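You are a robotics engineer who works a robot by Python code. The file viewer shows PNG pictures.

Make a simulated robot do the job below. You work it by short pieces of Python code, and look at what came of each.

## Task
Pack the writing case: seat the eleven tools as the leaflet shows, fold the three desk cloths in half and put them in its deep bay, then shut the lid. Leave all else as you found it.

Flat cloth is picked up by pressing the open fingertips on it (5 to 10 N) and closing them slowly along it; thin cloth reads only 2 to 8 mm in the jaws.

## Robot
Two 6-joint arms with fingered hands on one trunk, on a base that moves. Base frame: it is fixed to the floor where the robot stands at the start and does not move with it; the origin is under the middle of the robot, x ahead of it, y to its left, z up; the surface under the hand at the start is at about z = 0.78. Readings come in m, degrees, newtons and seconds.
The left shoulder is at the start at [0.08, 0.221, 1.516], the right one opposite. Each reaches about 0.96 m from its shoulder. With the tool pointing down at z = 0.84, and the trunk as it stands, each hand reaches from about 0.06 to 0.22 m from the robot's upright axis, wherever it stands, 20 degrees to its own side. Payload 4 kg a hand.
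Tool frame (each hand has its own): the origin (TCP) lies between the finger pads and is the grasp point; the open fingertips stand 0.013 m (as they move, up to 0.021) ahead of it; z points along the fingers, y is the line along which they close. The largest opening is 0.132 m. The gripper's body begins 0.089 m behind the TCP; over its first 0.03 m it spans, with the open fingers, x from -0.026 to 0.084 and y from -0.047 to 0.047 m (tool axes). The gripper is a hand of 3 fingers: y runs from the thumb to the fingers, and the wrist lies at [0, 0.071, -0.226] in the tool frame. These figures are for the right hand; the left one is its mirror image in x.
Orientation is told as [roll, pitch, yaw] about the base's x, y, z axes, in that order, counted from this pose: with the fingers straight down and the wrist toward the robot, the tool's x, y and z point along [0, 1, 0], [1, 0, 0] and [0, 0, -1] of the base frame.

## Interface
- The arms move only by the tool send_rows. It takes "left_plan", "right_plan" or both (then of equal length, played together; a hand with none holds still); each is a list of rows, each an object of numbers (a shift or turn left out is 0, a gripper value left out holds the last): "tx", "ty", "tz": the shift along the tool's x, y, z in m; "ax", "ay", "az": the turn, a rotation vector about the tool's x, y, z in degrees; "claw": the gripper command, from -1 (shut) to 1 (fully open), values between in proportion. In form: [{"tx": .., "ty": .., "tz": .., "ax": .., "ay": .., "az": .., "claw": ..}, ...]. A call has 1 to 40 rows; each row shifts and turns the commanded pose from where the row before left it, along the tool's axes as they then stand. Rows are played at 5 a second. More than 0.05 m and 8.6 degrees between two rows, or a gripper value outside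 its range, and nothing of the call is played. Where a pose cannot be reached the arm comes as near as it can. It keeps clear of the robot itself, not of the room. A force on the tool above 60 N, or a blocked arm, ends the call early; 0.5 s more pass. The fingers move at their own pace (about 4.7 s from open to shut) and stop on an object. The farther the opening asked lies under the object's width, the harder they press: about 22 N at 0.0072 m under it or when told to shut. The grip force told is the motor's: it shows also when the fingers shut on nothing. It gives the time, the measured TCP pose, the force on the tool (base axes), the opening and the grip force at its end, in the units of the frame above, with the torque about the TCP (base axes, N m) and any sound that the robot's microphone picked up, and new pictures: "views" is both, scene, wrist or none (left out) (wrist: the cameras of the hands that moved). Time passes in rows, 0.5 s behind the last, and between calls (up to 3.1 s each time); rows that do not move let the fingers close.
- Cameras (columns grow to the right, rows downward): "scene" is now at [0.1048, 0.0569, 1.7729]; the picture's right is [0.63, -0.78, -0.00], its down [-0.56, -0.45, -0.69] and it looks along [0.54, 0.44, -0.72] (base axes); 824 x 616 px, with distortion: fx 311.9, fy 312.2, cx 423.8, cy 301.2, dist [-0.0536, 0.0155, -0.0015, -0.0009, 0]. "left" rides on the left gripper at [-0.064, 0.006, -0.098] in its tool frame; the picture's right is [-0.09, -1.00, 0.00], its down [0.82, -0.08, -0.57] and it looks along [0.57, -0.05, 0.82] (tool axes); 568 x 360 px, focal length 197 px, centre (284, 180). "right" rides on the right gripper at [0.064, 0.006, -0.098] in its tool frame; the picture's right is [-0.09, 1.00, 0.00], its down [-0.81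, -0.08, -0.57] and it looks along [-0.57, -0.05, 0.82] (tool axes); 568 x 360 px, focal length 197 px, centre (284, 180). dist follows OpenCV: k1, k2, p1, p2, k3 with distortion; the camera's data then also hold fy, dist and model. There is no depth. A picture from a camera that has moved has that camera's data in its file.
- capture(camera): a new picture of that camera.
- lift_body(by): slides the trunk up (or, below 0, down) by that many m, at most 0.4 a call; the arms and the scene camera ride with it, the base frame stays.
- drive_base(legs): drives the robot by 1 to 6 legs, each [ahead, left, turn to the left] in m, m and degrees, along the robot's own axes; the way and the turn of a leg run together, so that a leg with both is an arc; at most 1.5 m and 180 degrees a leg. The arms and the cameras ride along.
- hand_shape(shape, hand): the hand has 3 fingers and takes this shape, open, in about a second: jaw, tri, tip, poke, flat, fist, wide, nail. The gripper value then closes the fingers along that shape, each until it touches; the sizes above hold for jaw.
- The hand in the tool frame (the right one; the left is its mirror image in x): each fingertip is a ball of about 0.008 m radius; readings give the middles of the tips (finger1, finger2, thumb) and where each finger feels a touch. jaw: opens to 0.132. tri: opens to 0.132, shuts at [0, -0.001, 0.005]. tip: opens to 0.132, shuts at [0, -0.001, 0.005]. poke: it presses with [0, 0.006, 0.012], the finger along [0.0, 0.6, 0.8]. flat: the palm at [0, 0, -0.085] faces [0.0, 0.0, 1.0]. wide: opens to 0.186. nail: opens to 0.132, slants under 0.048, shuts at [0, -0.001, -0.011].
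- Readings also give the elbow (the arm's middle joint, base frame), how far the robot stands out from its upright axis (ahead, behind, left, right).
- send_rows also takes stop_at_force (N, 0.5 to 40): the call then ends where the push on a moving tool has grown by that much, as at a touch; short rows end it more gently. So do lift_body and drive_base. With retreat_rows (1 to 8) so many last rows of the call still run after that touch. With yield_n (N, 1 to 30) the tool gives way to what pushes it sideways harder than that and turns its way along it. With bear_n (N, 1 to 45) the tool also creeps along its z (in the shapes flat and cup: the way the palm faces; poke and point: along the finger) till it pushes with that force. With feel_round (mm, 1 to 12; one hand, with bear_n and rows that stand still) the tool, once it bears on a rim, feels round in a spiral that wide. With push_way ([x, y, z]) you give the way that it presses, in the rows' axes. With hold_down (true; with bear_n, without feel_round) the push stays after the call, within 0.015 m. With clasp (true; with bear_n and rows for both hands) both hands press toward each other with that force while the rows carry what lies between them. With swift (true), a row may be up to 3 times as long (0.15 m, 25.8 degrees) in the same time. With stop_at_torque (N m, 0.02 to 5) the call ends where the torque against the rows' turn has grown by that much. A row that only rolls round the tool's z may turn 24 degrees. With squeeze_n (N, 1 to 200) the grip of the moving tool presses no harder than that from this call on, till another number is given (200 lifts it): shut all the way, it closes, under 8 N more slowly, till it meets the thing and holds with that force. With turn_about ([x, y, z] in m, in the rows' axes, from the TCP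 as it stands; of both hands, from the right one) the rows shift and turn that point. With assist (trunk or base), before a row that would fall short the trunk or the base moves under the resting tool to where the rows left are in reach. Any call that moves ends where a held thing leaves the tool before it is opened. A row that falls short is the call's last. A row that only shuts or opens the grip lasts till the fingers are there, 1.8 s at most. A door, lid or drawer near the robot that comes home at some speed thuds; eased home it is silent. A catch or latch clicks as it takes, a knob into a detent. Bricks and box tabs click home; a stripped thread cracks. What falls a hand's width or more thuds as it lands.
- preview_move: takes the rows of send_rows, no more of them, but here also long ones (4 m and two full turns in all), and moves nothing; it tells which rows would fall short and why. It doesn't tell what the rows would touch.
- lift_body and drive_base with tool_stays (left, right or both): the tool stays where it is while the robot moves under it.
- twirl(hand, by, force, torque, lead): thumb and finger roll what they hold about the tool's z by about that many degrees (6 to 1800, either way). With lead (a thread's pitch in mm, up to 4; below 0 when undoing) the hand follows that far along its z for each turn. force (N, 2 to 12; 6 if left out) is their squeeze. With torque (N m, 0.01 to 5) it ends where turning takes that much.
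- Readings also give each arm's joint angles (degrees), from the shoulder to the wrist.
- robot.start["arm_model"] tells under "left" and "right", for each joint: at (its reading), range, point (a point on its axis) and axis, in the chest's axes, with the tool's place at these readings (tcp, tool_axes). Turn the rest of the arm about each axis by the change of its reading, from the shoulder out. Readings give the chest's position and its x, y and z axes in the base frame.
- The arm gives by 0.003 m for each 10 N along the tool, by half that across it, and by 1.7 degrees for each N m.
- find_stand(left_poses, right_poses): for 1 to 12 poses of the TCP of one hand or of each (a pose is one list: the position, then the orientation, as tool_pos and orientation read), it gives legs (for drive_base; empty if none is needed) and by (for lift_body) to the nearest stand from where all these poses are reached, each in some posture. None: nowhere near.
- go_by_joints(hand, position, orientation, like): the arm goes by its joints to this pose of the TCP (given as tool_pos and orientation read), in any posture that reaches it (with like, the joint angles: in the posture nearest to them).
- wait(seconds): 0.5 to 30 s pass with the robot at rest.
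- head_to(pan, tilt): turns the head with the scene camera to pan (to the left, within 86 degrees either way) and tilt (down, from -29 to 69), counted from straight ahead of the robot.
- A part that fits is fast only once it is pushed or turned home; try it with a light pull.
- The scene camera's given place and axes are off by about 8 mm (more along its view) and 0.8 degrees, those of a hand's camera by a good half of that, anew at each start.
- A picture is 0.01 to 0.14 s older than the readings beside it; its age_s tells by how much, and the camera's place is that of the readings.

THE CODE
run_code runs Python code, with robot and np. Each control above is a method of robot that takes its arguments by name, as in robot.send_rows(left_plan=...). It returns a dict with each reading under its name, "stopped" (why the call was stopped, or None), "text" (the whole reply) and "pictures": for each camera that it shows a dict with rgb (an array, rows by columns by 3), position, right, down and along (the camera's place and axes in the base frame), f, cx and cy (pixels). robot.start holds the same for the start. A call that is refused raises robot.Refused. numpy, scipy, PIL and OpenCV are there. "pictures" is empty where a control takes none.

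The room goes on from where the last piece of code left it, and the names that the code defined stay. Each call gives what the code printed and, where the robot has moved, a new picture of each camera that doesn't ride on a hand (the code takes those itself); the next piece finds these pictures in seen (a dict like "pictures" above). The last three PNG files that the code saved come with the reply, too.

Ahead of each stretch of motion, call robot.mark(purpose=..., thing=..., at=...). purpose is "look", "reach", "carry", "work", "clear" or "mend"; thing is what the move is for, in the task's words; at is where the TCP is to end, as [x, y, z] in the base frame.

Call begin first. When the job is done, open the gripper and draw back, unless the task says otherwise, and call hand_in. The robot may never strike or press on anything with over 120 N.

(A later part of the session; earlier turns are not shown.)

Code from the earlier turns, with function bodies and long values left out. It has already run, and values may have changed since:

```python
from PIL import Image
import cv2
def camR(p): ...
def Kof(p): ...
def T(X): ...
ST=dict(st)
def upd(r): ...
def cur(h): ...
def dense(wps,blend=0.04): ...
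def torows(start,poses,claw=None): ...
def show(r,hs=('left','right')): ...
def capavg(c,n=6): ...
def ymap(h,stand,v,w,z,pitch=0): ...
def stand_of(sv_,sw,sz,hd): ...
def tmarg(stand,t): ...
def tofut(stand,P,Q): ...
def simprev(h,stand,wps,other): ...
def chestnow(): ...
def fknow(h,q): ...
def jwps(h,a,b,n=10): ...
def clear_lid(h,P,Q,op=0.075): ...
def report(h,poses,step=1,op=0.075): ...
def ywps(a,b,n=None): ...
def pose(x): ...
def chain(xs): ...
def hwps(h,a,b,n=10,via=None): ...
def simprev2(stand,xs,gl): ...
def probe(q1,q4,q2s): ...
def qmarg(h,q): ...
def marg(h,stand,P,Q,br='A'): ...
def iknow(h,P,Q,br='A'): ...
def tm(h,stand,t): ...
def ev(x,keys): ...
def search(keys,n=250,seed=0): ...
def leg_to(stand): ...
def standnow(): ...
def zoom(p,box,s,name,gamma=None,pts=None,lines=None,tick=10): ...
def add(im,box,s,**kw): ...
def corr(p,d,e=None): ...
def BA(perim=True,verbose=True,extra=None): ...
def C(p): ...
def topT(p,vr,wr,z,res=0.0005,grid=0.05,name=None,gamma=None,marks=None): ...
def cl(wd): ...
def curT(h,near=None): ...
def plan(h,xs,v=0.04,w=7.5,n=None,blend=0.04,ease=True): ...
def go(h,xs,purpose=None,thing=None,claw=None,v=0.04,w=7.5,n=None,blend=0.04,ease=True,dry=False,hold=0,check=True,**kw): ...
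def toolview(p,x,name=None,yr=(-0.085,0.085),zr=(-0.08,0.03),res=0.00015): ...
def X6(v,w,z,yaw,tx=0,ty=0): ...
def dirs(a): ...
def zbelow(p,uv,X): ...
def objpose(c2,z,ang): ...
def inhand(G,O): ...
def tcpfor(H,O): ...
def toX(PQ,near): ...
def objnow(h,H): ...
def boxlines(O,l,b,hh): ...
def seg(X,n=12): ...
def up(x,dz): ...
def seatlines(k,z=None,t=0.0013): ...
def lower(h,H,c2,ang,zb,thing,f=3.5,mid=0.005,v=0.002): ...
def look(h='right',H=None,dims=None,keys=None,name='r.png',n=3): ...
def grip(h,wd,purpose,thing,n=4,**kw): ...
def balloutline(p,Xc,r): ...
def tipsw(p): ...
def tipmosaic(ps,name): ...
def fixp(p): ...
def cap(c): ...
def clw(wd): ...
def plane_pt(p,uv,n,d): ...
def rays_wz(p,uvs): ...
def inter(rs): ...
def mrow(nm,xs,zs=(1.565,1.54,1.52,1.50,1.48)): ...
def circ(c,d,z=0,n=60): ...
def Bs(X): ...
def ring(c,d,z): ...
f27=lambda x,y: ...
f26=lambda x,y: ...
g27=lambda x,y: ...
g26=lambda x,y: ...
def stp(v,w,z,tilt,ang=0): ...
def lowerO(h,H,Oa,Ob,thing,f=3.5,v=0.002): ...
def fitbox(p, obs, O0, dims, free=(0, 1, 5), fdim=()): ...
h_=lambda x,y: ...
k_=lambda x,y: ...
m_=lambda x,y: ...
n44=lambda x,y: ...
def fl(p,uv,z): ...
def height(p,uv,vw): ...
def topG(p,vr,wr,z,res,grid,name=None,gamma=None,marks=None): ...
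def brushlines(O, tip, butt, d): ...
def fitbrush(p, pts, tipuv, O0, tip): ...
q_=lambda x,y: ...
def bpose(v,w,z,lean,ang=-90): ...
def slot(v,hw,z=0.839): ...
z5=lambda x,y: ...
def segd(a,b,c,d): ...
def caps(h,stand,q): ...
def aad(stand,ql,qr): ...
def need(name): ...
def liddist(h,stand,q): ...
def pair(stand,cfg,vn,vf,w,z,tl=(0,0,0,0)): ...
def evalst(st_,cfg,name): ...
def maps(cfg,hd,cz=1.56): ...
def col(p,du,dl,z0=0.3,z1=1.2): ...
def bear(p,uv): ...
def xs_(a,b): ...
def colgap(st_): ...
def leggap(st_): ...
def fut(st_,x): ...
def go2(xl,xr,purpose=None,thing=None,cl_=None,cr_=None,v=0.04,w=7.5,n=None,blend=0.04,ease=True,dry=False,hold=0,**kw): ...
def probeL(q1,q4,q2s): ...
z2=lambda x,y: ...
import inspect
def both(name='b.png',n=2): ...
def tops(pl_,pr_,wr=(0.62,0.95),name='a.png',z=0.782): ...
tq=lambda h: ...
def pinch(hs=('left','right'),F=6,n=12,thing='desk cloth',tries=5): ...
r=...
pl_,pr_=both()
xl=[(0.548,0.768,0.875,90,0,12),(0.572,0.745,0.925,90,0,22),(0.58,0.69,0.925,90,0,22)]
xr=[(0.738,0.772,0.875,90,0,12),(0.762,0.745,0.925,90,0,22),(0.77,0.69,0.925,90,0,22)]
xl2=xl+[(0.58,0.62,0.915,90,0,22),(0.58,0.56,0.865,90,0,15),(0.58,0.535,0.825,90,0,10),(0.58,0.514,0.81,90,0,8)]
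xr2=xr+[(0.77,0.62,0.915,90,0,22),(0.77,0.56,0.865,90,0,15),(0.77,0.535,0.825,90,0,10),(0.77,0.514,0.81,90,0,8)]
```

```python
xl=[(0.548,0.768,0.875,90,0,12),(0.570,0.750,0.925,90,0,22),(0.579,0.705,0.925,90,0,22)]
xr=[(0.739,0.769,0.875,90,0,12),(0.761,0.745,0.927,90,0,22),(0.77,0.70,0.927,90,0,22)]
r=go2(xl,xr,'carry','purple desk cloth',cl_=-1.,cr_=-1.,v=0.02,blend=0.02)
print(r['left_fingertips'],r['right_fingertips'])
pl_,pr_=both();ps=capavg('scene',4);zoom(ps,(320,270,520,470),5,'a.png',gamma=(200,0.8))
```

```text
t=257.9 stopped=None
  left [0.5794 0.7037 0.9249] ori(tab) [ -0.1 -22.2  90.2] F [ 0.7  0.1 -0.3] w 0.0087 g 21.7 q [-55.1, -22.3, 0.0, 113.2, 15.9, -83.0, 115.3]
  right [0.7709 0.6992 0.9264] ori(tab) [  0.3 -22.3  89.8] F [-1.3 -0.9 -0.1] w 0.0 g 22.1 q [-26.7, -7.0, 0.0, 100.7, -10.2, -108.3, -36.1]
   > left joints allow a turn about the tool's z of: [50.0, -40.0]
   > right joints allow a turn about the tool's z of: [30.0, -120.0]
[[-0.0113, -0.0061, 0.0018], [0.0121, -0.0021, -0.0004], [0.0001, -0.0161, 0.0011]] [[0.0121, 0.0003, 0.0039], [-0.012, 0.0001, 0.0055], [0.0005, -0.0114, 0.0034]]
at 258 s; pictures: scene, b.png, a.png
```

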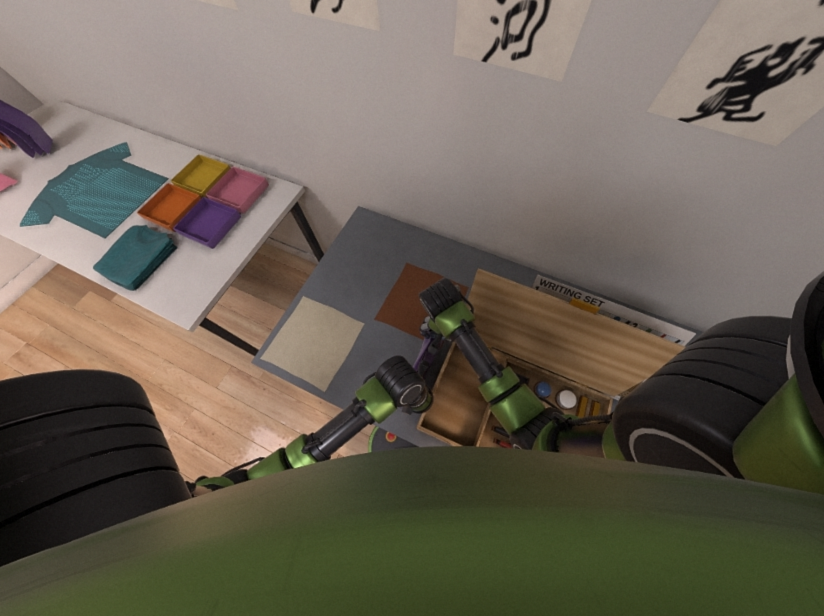

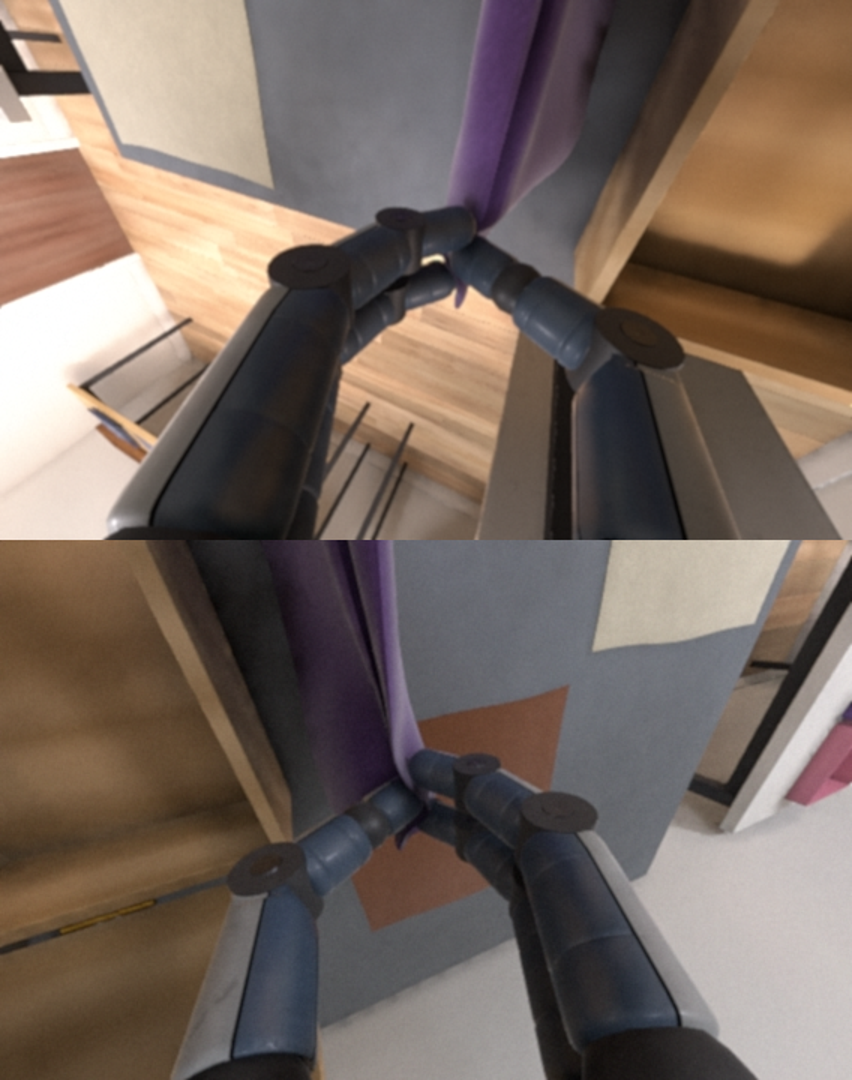

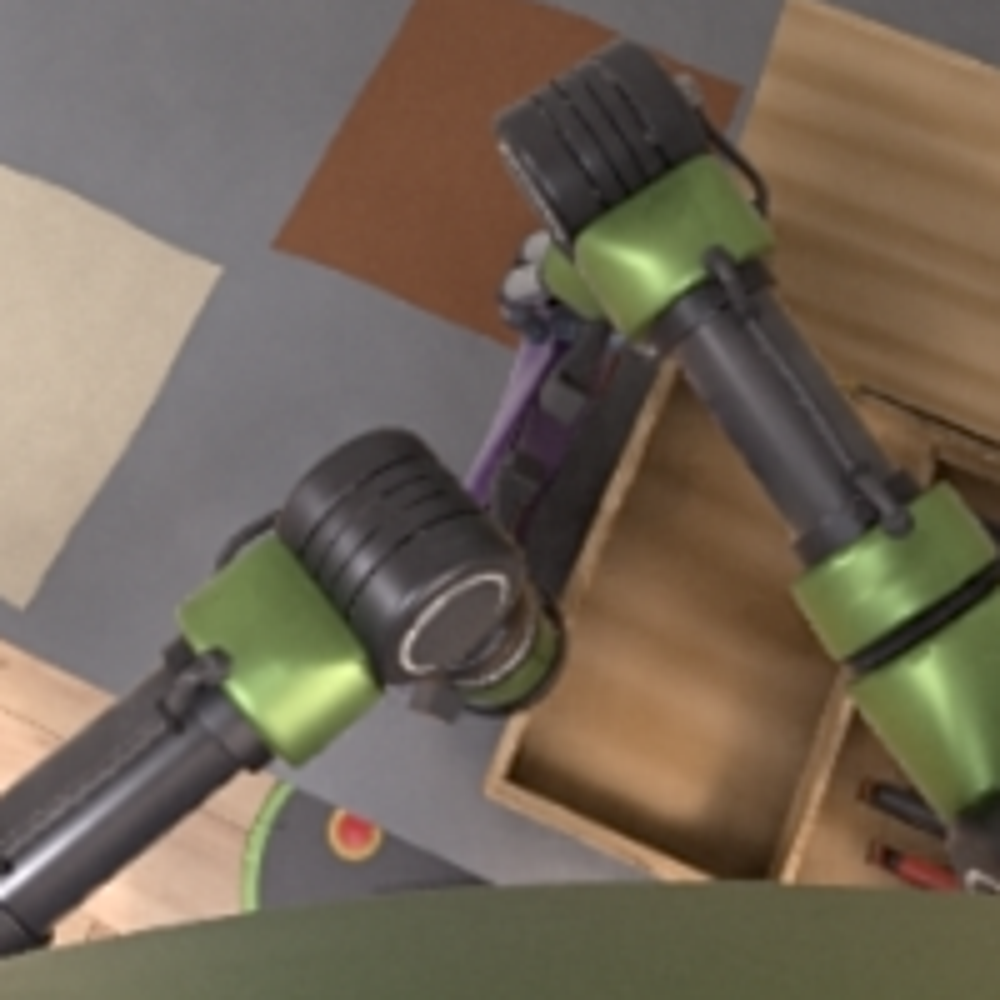

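```python
a=topG(C(pr_),(0.70,0.86),(0.50,0.76),0.8635,0.0003,0.02,gamma=(200,0.8))
b=topG(C(pl_),(0.50,0.66),(0.50,0.76),0.8635,0.0003,0.02,gamma=(220,0.9))
I=Image.new('RGB',(a.width,a.height+b.height));I.paste(a,(0,0));I.paste(b,(0,a.height));I.save('a.png')
```

```text
at 258 s; pictures: a.png
```

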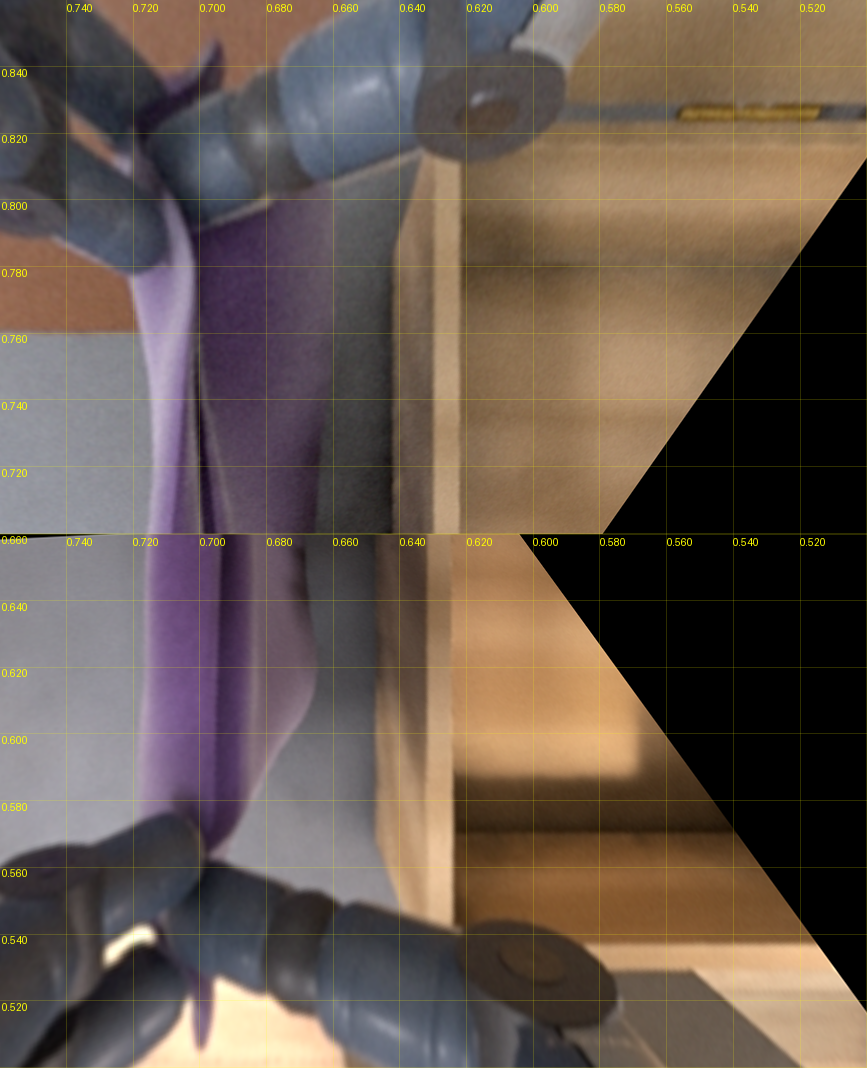

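```python
xl=[(0.579,0.63,0.912,90,0,20),(0.579,0.578,0.866,90,0,12),(0.579,0.557,0.826,90,0,4),(0.579,0.517,0.811,90,0,-2)]
xr=[(0.770,0.625,0.914,90,0,20),(0.770,0.573,0.868,90,0,12),(0.770,0.553,0.828,90,0,4),(0.770,0.515,0.813,90,0,-2)]
_=go2(xl,xr,v=0.02,blend=0.02,dry=True)
r=go2(xl,xr,'carry','purple desk cloth',cl_=-1.,cr_=-1.,v=0.02,blend=0.02)
print(r['left_fingertips'],r['right_fingertips'])
pl_,pr_=both();ps=capavg('scene',4);zoom(ps,(380,300,560,480),5,'a.png',gamma=(200,0.8))
```

```text
0 L [0.579 0.696 0.924] [90. -0. 22.] m32 | R [0.771 0.691 0.925] [90.  0. 22.] m7 aa 0.020 lid 0.048
1 L [0.579 0.681 0.921] [90. -0. 22.] m33 | R [0.771 0.677 0.923] [90.  0. 22.] m7 aa 0.020 lid 0.048
2 L [0.579 0.663 0.918] [90. -0. 21.] m35 | R [0.77  0.659 0.92 ] [90.  0. 21.] m8 aa 0.020 lid 0.048
3 L [0.579 0.645 0.915] [90. -0. 20.] m36 | R [0.77  0.641 0.917] [90.  0. 20.] m9 aa 0.019 lid 0.048
4 L [0.579 0.627 0.909] [90. -0. 19.] m38 | R [0.77  0.623 0.911] [90.  0. 20.] m10 aa 0.019 lid 0.047
5 L [0.579 0.613 0.897] [90.  0. 17.] m37 | R [0.77  0.609 0.9  ] [90.  0. 18.] m10 aa 0.019 lid 0.045
6 L [0.579 0.599 0.885] [90.  0. 15.] m37 | R [0.77  0.595 0.888] [90. -0. 15.] m11 aa 0.019 lid 0.042
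7 L [0.579 0.586 0.873] [90.  0. 13.] m36 | R [0.77  0.582 0.876] [90. -0. 13.] m12 aa 0.019 lid 0.040
8 L [0.579 0.574 0.858] [90.  0. 10.] m36 | R [0.77  0.57  0.862] [90.  0. 11.] m12 aa 0.019 lid 0.037
9 L [0.579 0.565 0.842] [90.  0.  7.] m37 | R [0.77  0.562 0.845] [90.  0.  7.] m12 aa 0.019 lid 0.033
10 L [0.579 0.555 0.827] [90.  0.  4.] m37 | R [0.77  0.552 0.83 ] [90.  0.  4.] m12 aa 0.019 lid 0.029
11 L [0.579 0.539 0.819] [90.  0.  1.] m36 | R [0.77  0.536 0.821] [90.  0.  1.] m12 aa 0.019 lid 0.027
12 L [0.579 0.525 0.814] [90.  0. -1.] m35 | R [0.77  0.523 0.816] [90.  0. -1.] m12 aa 0.019 lid 0.026
13 L [0.579 0.517 0.811] [90.  0. -2.] m35 | R [0.77  0.515 0.813] [90.  0. -2.] m13 aa 0.019 lid 0.025
14 every row is in reach
left fingertips at the last pose, as now bent (base frame): [[0.347, 0.7, 0.809], [0.324, 0.694, 0.811], [0.34, 0.686, 0.81]]
right fingertips at the last pose, as now bent (base frame): [[0.501, 0.768, 0.808], [0.523, 0.777, 0.808], [0.516, 0.762, 0.81]]
t=261.8 stopped=None
  left [0.5786 0.5178 0.8107] ori(tab) [ 0.2  1.9 90.1] F [0.6 0.7 0.5] w 0.0084 g 22.0 q [-71.2, -9.9, 0.0, 81.3, 41.4, -48.7, 110.4]
  right [0.7701 0.5156 0.813 ] ori(tab) [ 0.1  2.  90.1] F [-0.7 -0.6  0.2] w 0.0 g 22.1 q [-16.8, -12.4, 0.0, 83.9, -28.5, -102.7, -42.7]
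   > left_touch: [-, -, [0.0001, -0.0552, -0.0343]]
   > left joints allow a turn about the tool's z of: [50.0, -30.0]
   > right joints allow a turn about the tool's z of: [220.0, -110.0]
[[-0.0113, -0.0061, 0.0018], [0.0121, -0.0021, -0.0004], [0.0, -0.015, 0.001]] [[0.0124, 0.0011, 0.0053], [-0.012, 0.0001, 0.0055], [0.0005, -0.0114, 0.0034]]
at 262 s; pictures: scene, b.png, a.png
```

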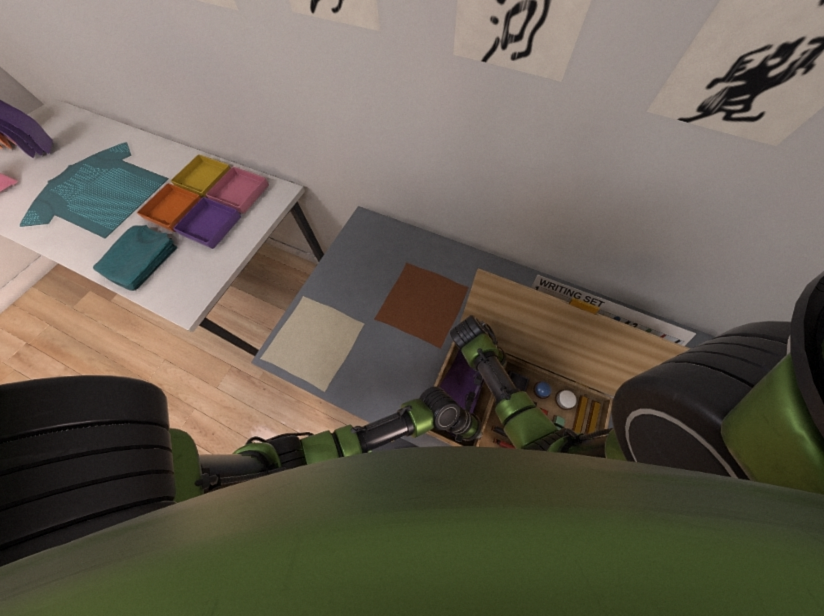

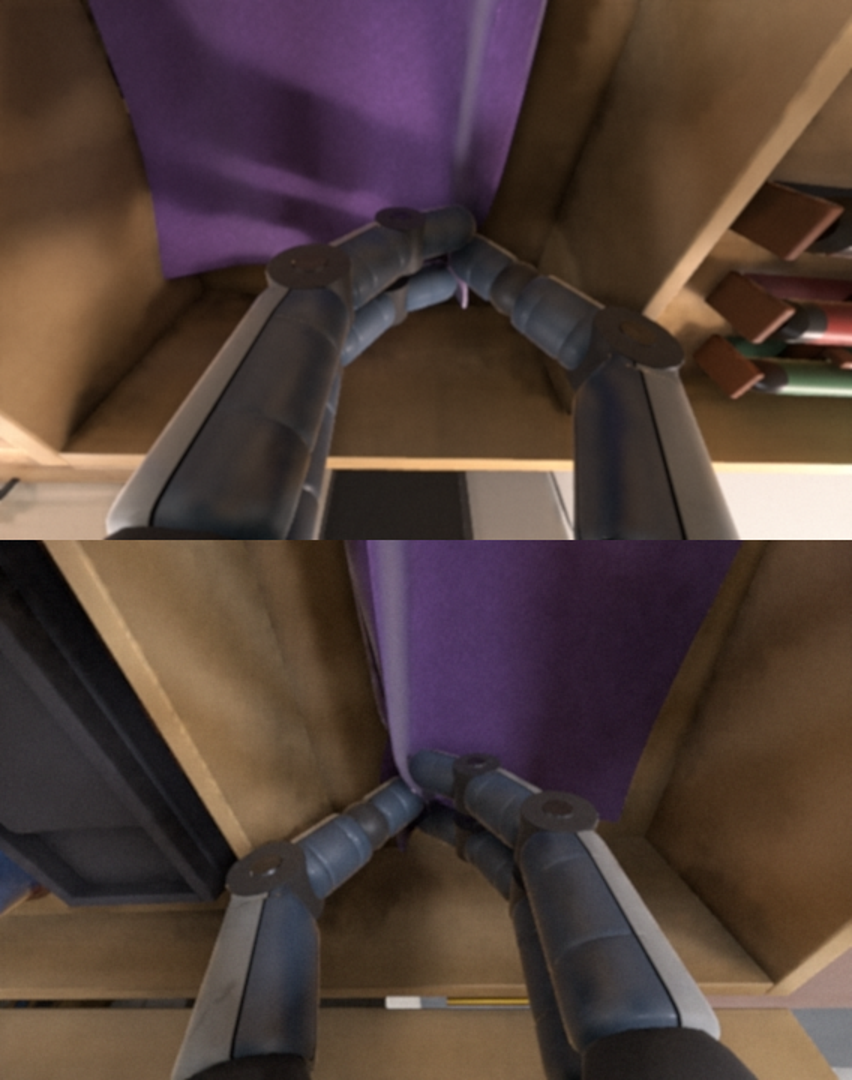

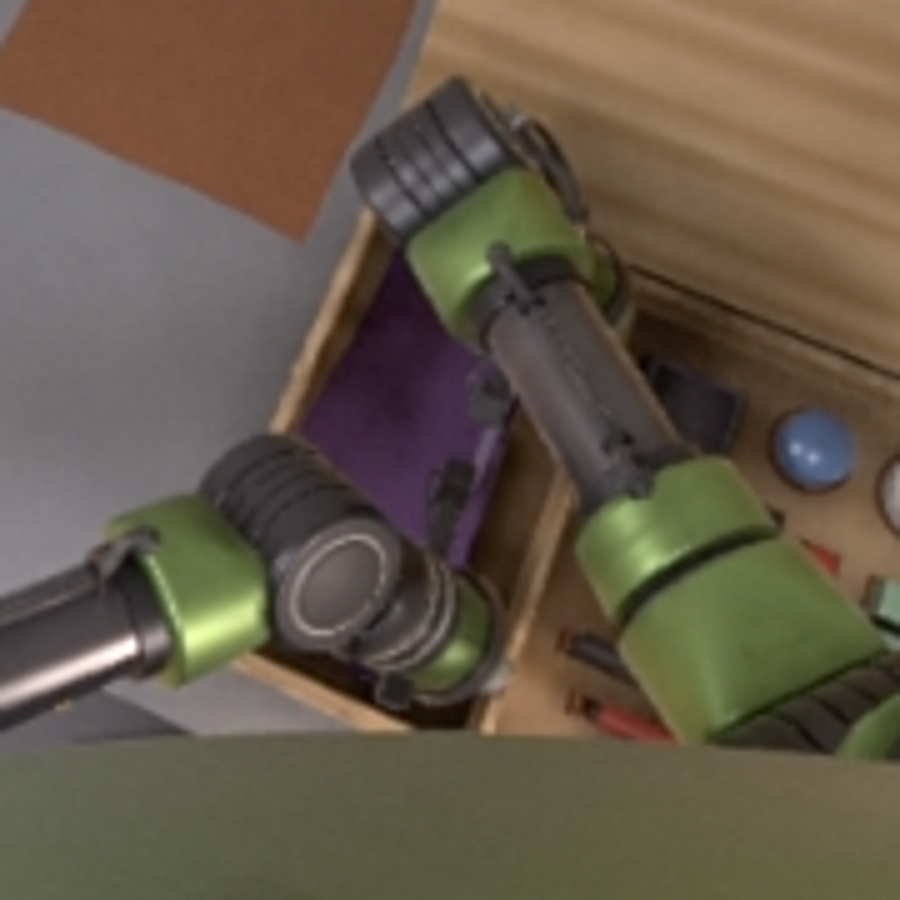

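```python
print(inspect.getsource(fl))
def ray(p,uv):
    a=fl(p,uv,0.7);b=fl(p,uv,0.75);return np.array(a),np.array(b)
pl_=capavg('left',6);pr_=capavg('right',6)
for p,uvs in ((pl_,[(110,185),(100,113),(83,67),(60,2),(133,192)]),(pr_,[(415,187),(440,110),(492,2),(430,195)])):
    for uv in uvs:
        a=np.array(fl(C(p),uv,0.790));b=np.array(fl(C(p),uv,0.82));print(uv,a.round(4),b.round(4))
a=topG(C(pr_),(0.66,0.84),(0.44,0.66),0.790,0.0003,0.02,gamma=(140,0.8))
b=topG(C(pl_),(0.52,0.70),(0.44,0.66),0.790,0.0003,0.02,gamma=(160,0.8))
I=Image.new('RGB',(a.width,a.height+b.height));I.paste(a,(0,0));I.paste(b,(0,a.height));I.save('a.png')
```

```text
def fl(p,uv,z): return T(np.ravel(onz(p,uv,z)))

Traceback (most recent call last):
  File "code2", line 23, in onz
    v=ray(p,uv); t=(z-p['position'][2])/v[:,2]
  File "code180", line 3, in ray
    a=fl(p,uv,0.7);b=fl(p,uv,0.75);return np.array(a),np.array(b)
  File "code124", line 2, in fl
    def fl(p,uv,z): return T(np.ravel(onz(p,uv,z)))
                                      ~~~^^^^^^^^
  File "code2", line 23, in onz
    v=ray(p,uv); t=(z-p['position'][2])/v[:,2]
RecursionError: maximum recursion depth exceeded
at 262 s; pictures: none, as the robot has not moved
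```

```python
def ray(p,uv):
    uv=np.atleast_2d(np.array(uv,float))
    d=p.get('dist')
    n=cv2.undistortPoints(uv.reshape(-1,1,2),Kof(p),np.array(d) if d is not None else None).reshape(-1,2)
    v=np.c_[n,np.ones(len(n))]@camR(p)
    return v/np.linalg.norm(v,axis=1)[:,None]
for p,uvs in ((pl_,[(110,185),(100,113),(83,67),(60,2),(133,192)]),(pr_,[(415,187),(440,110),(492,2),(430,195)])):
    for uv in uvs:
        a=np.array(fl(C(p),uv,0.790));b=np.array(fl(C(p),uv,0.82));print(uv,a.round(4),b.round(4))
a=topG(C(pr_),(0.66,0.84),(0.44,0.66),0.790,0.0003,0.02,gamma=(140,0.8))
b=topG(C(pl_),(0.52,0.70),(0.44,0.66),0.790,0.0003,0.02,gamma=(160,0.8))
I=Image.new('RGB',(a.width,a.height+b.height));I.paste(a,(0,0));I.paste(b,(0,a.height));I.save('a.png')
```

```text
(110, 185) [0.5442 0.6375 0.79  ] [0.5694 0.6086 0.82  ]
(100, 113) [0.5956 0.623  0.79  ] [0.6072 0.5979 0.82  ]
(83, 67) [0.6181 0.6215 0.79  ] [0.6237 0.5968 0.82  ]
(60, 2) [0.6421 0.6195 0.79  ] [0.6414 0.5953 0.82  ]
(133, 192) [0.5389 0.624  0.79  ] [0.5655 0.5986 0.82  ]
(415, 187) [0.804  0.6092 0.79  ] [0.7801 0.5883 0.82  ]
(440, 110) [0.7469 0.6077 0.79  ] [0.7369 0.5872 0.82  ]
(492, 2) [0.6995 0.6139 0.79  ] [0.7011 0.5918 0.82  ]
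(430, 195) [0.8126 0.6226 0.79  ] [0.7866 0.5984 0.82  ]
at 262 s; pictures: a.png
```

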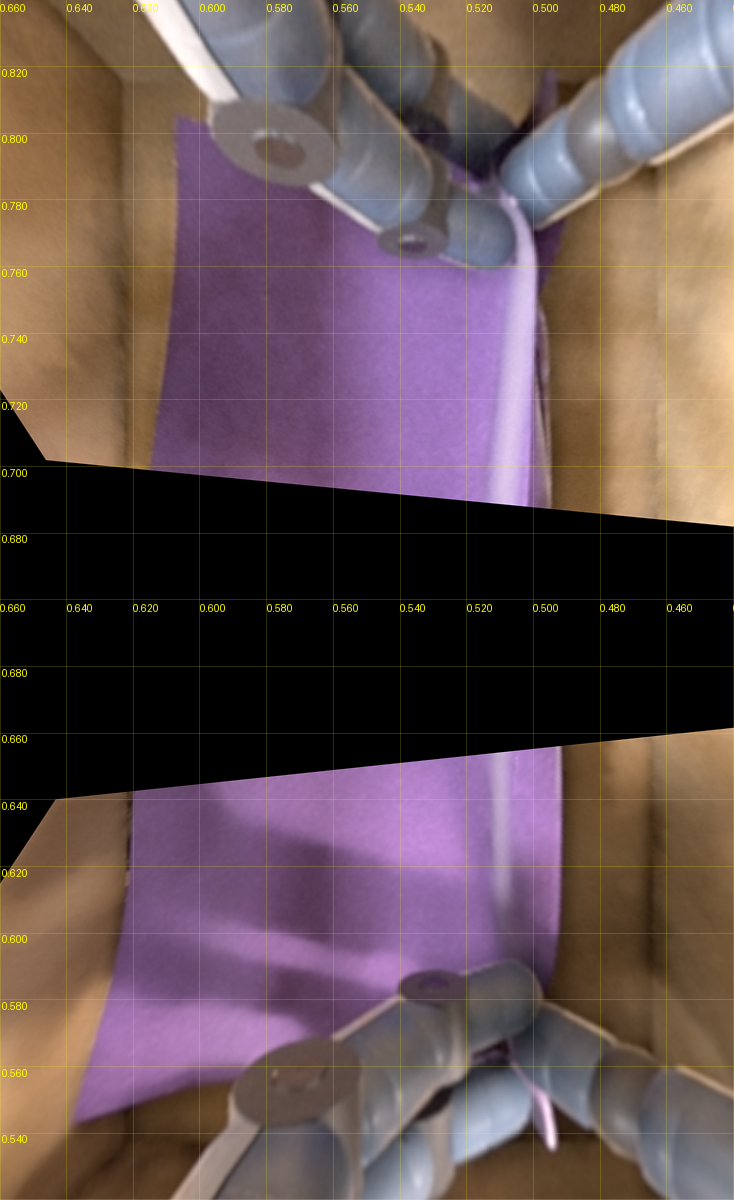

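```python
xl=[(0.579,0.514,0.8105,90,0,-8),(0.579,0.508,0.810,90,0,-14)]
xr=[(0.770,0.515,0.812,90,0,-5),(0.770,0.514,0.811,90,0,-8)]
_=go2(xl,xr,v=0.006,w=4,blend=0.003,dry=True)
r=go2(xl,xr,'carry','purple desk cloth',cl_=-1.,cr_=-1.,v=0.006,w=4,blend=0.003)
pl_,pr_=both()
def baytop(pl_,pr_,name='a.png',z=0.790):
    a=topG(C(pr_),(0.66,0.84),(0.44,0.66),z,0.0003,0.02,gamma=(140,0.8))
    b=topG(C(pl_),(0.52,0.70),(0.44,0.66),z,0.0003,0.02,gamma=(160,0.8))
    I=Image.new('RGB',(a.width,a.height+b.height));I.paste(a,(0,0));I.paste(b,(0,a.height));I.save(name)
baytop(pl_,pr_)
```

```text
0 L [0.579 0.517 0.811] [90.  0. -3.] m36 | R [0.77  0.516 0.813] [90.  0. -3.] m12 aa 0.019 lid 0.025
1 L [0.579 0.515 0.811] [90.  0. -6.] m37 | R [0.77  0.515 0.812] [90.  0. -4.] m11 aa 0.019 lid 0.025
2 L [0.579 0.512 0.81 ] [ 90.   0. -10.] m39 | R [0.77  0.515 0.812] [90.  0. -6.] m10 aa 0.019 lid 0.024
3 L [0.579 0.51  0.81 ] [ 90.   0. -12.] m40 | R [0.77  0.514 0.811] [90.  0. -7.] m9 aa 0.019 lid 0.024
4 L [0.579 0.508 0.81 ] [ 90.   0. -14.] m41 | R [0.77  0.514 0.811] [90.  0. -8.] m8 aa 0.019 lid 0.024
5 every row is in reach
left fingertips at the last pose, as now bent (base frame): [[0.352, 0.691, 0.809], [0.328, 0.685, 0.811], [0.344, 0.678, 0.813]]
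right fingertips at the last pose, as now bent (base frame): [[0.501, 0.767, 0.806], [0.524, 0.775, 0.806], [0.517, 0.76, 0.809]]
t=263.8 stopped=None
  left [0.5789 0.5081 0.8098] ori(tab) [-0.2 13.7 90. ] F [ 0.5 -0.  -0.3] w 0.0084 g 21.4 q [-65.7, -11.7, 0.0, 78.8, 61.0, -47.6, 90.7]
  right [0.7699 0.513  0.8111] ori(tab) [-0.2  8.1 90.1] F [-0.8 -0.4  0. ] w 0.0 g 22.0 q [-19.9, -9.4, 0.0, 79.2, -30.9, -107.1, -40.0]
   > left joints allow a turn about the tool's z of: [70.0, -30.0]
   > right joints allow a turn about the tool's z of: [220.0, -120.0]
at 264 s; pictures: scene, b.png, a.png
```

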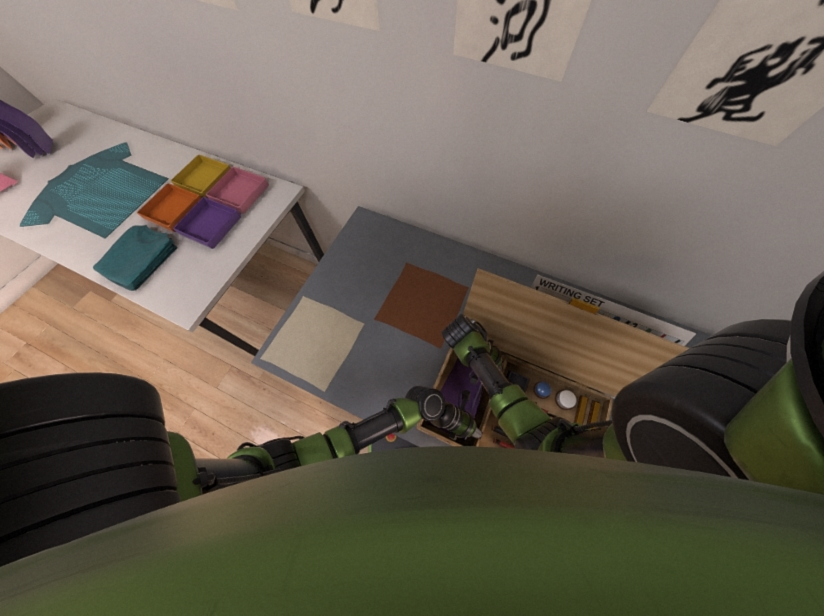

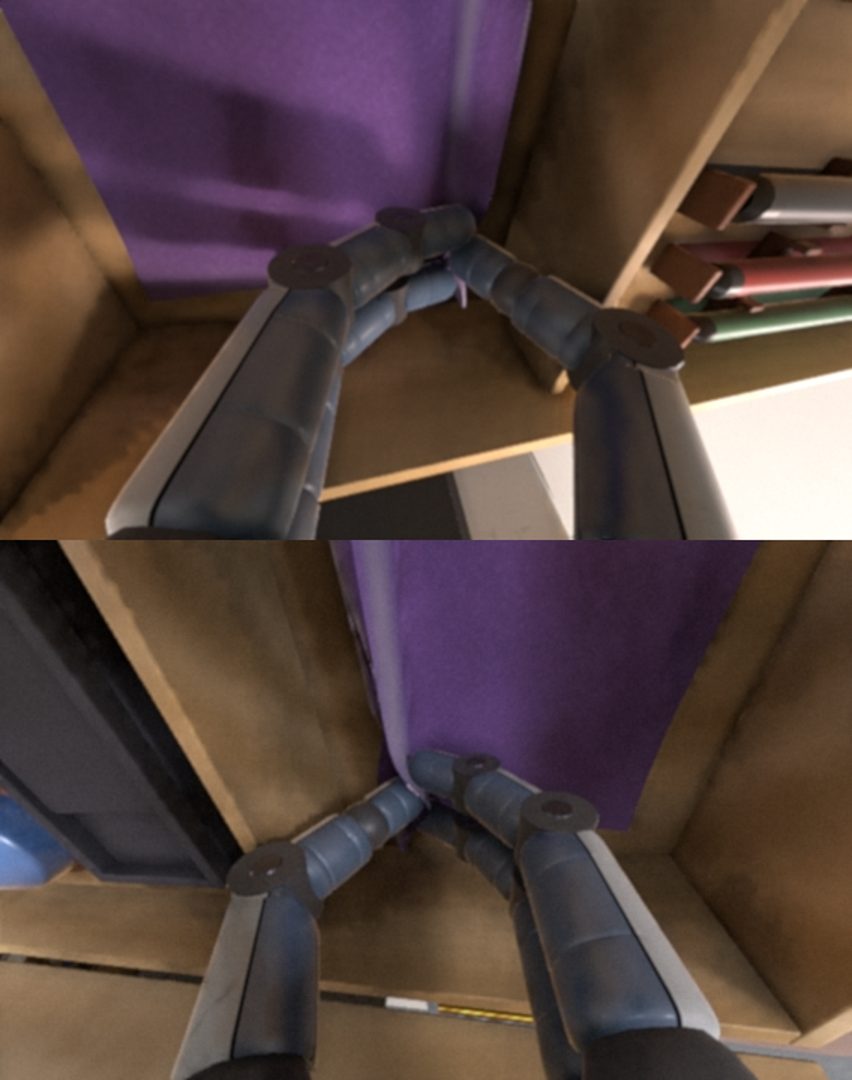

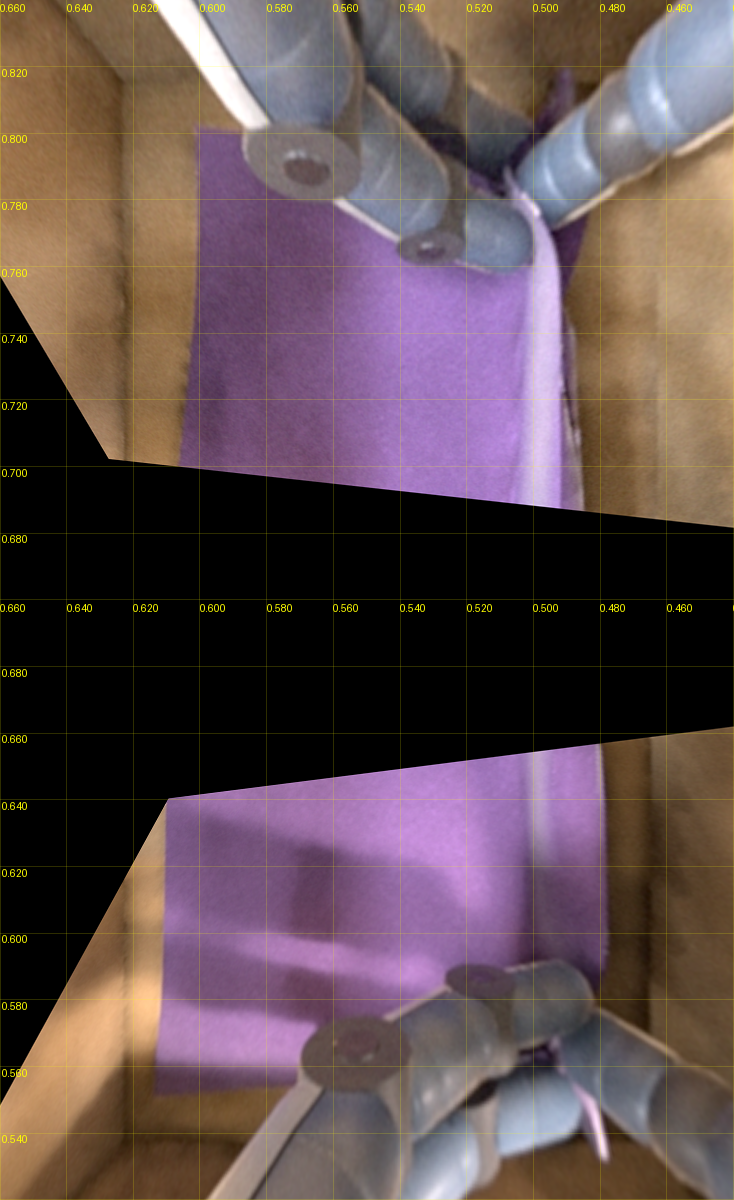

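```python
robot.mark(purpose='clear',thing='purple desk cloth',at=[float(x) for x in cur('right')[0]])
rows=[dict(claw=cl(0.02))]*2
r=upd(robot.send_rows(left_plan=rows,right_plan=rows));show(r)
xl=[(0.579,0.511,0.84,90,0,-10),(0.579,0.54,0.90,90,0,5)]
xr=[(0.770,0.515,0.84,90,0,-3),(0.770,0.535,0.90,90,0,14)]
r=go2(xl,xr,'clear','purple desk cloth',cl_=cl(0.02),cr_=cl(0.02),v=0.025,blend=0.02)
pl_,pr_=both();baytop(pl_,pr_)
```

```text
t=265.0 stopped=None
  left [0.5788 0.5082 0.8098] ori(tab) [-0.2 13.8 90. ] F [ 0.4 -0.2 -0.2] w 0.0191 g 0.1 q [-65.7, -11.7, 0.0, 78.8, 61.0, -47.6, 90.7]
  right [0.7699 0.513  0.8111] ori(tab) [-0.2  8.1 90.1] F [-0.6 -0.2  0.2] w 0.0197 g 0.0 q [-19.9, -9.4, 0.0, 79.2, -30.9, -107.1, -40.0]
   > left_mean force: [0.54, 0.12, -0.3]
   > right_mean force: [-0.57, -0.31, 0.22]
   > left joints allow a turn about the tool's z of: [70.0, -30.0]
   > right joints allow a turn about the tool's z of: [220.0, -120.0]
t=266.8 stopped=None
  left [0.5787 0.5403 0.9002] ori(tab) [ 0.1 -4.7 89.9] F [ 0.3 -0.  -0.4] w 0.0191 g 0.0 q [-71.6, -14.0, 0.0, 101.8, 28.1, -65.2, 125.5]
  right [0.7696 0.5349 0.8997] ori(tab) [  0.  -14.1  90. ] F [ 0.3 -0.7 -0.2] w 0.0197 g 0.0 q [-9.3, -21.4, 0.0, 108.3, -20.6, -102.9, -53.4]
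   > left joints allow a turn about the tool's z of: [60.0, -30.0]
   > right joints allow a turn about the tool's z of: [30.0, -100.0]
at 267 s; pictures: scene, b.png, a.png
```

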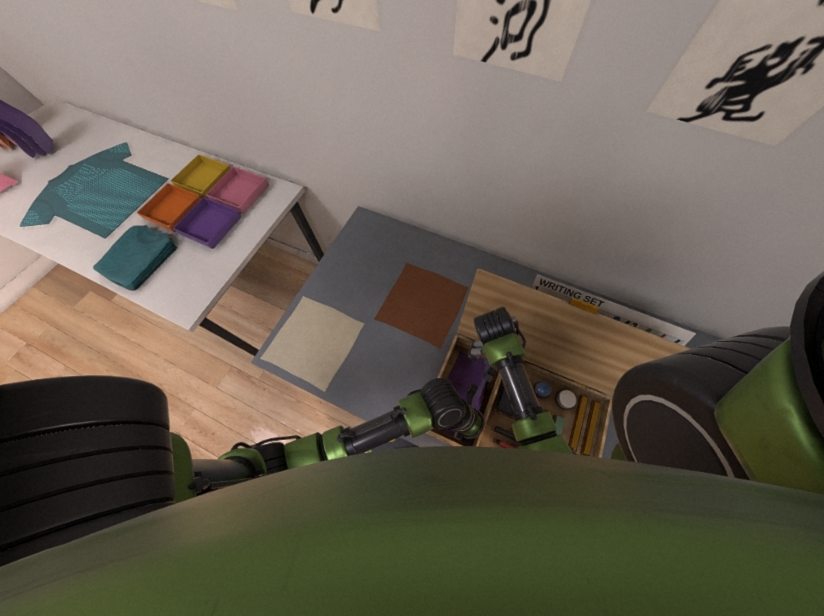

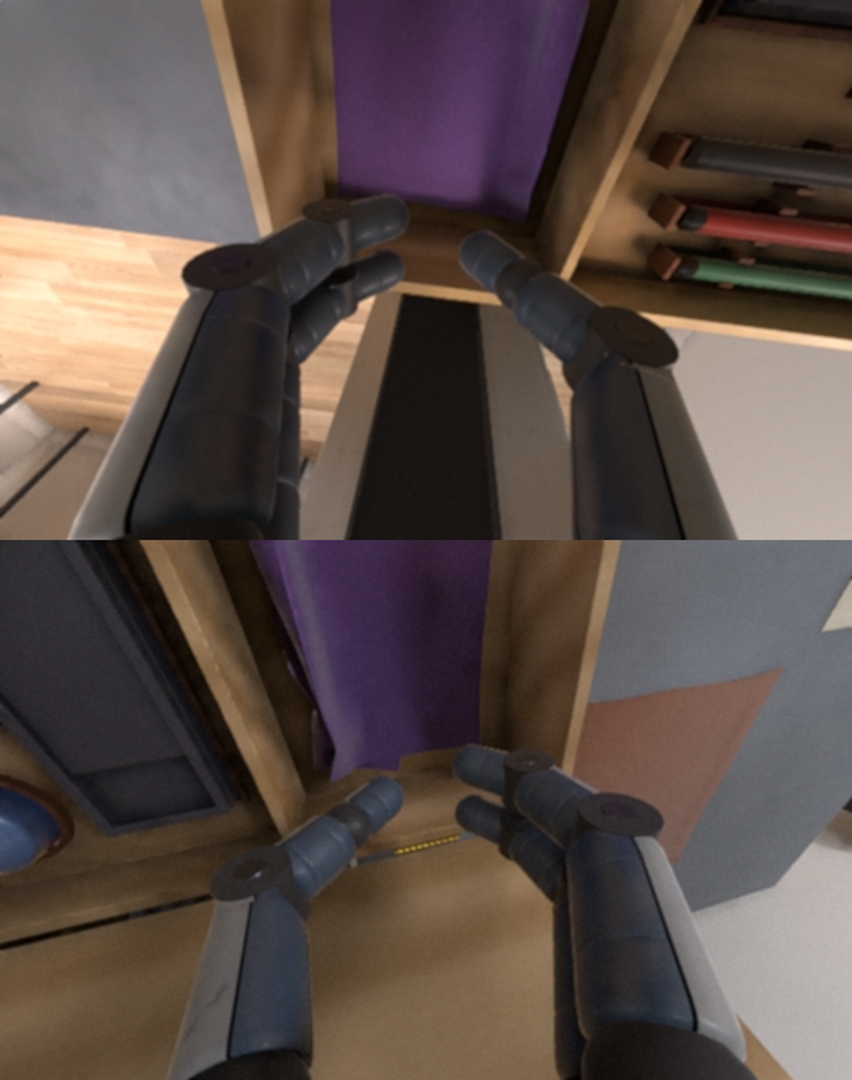

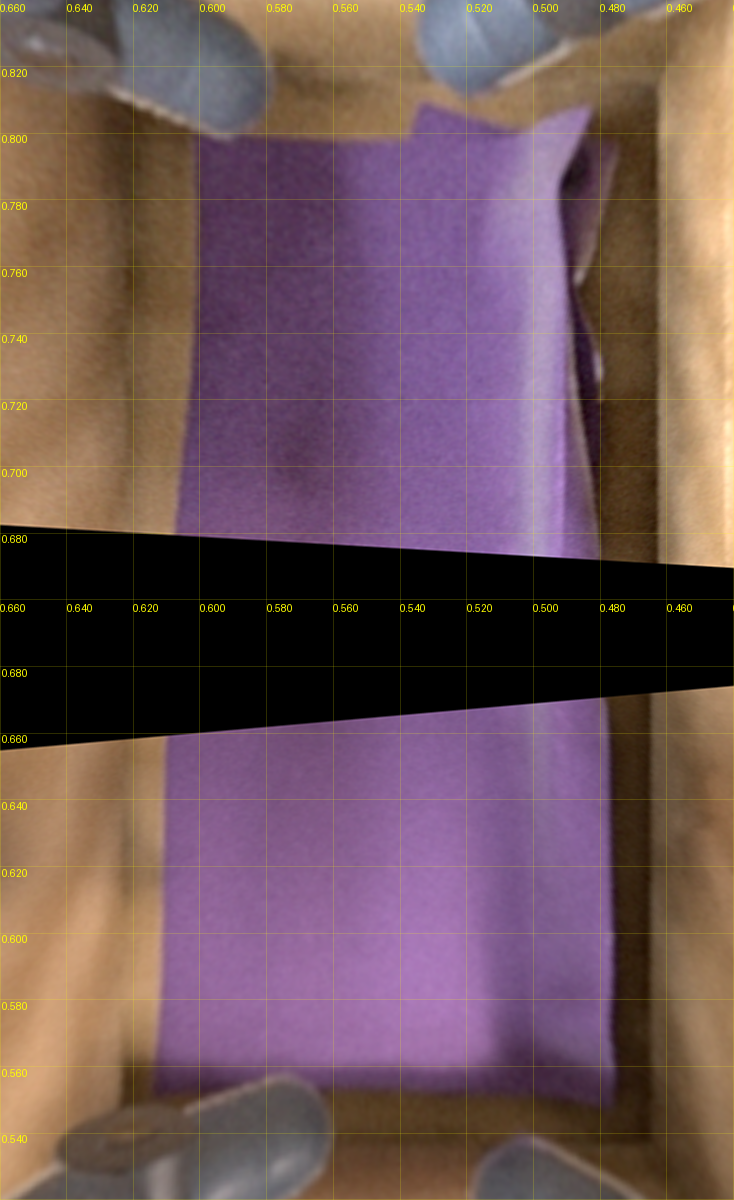

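```python
pl_=capavg('left',12);pr_=capavg('right',12);ps=capavg('scene',12)
def enh(p,box,s,lo,hi,ch=2):
    a=p['avg'][box[1]:box[3],box[0]:box[2]]
    a=cv2.resize(a,None,fx=s,fy=s,interpolation=cv2.INTER_CUBIC)
    return Image.fromarray((255*np.clip((a-lo)/(hi-lo),0,1)).astype('u1'))
enh(pl_,(200,0,420,170),5,10,130).save('a.png');enh(pr_,(150,0,370,190),5,10,130).save('b.png');enh(ps,(425,330,505,450),9,5,110).save('c.png')
```

```text
at 267 s; pictures: a.png, b.png, c.png
```

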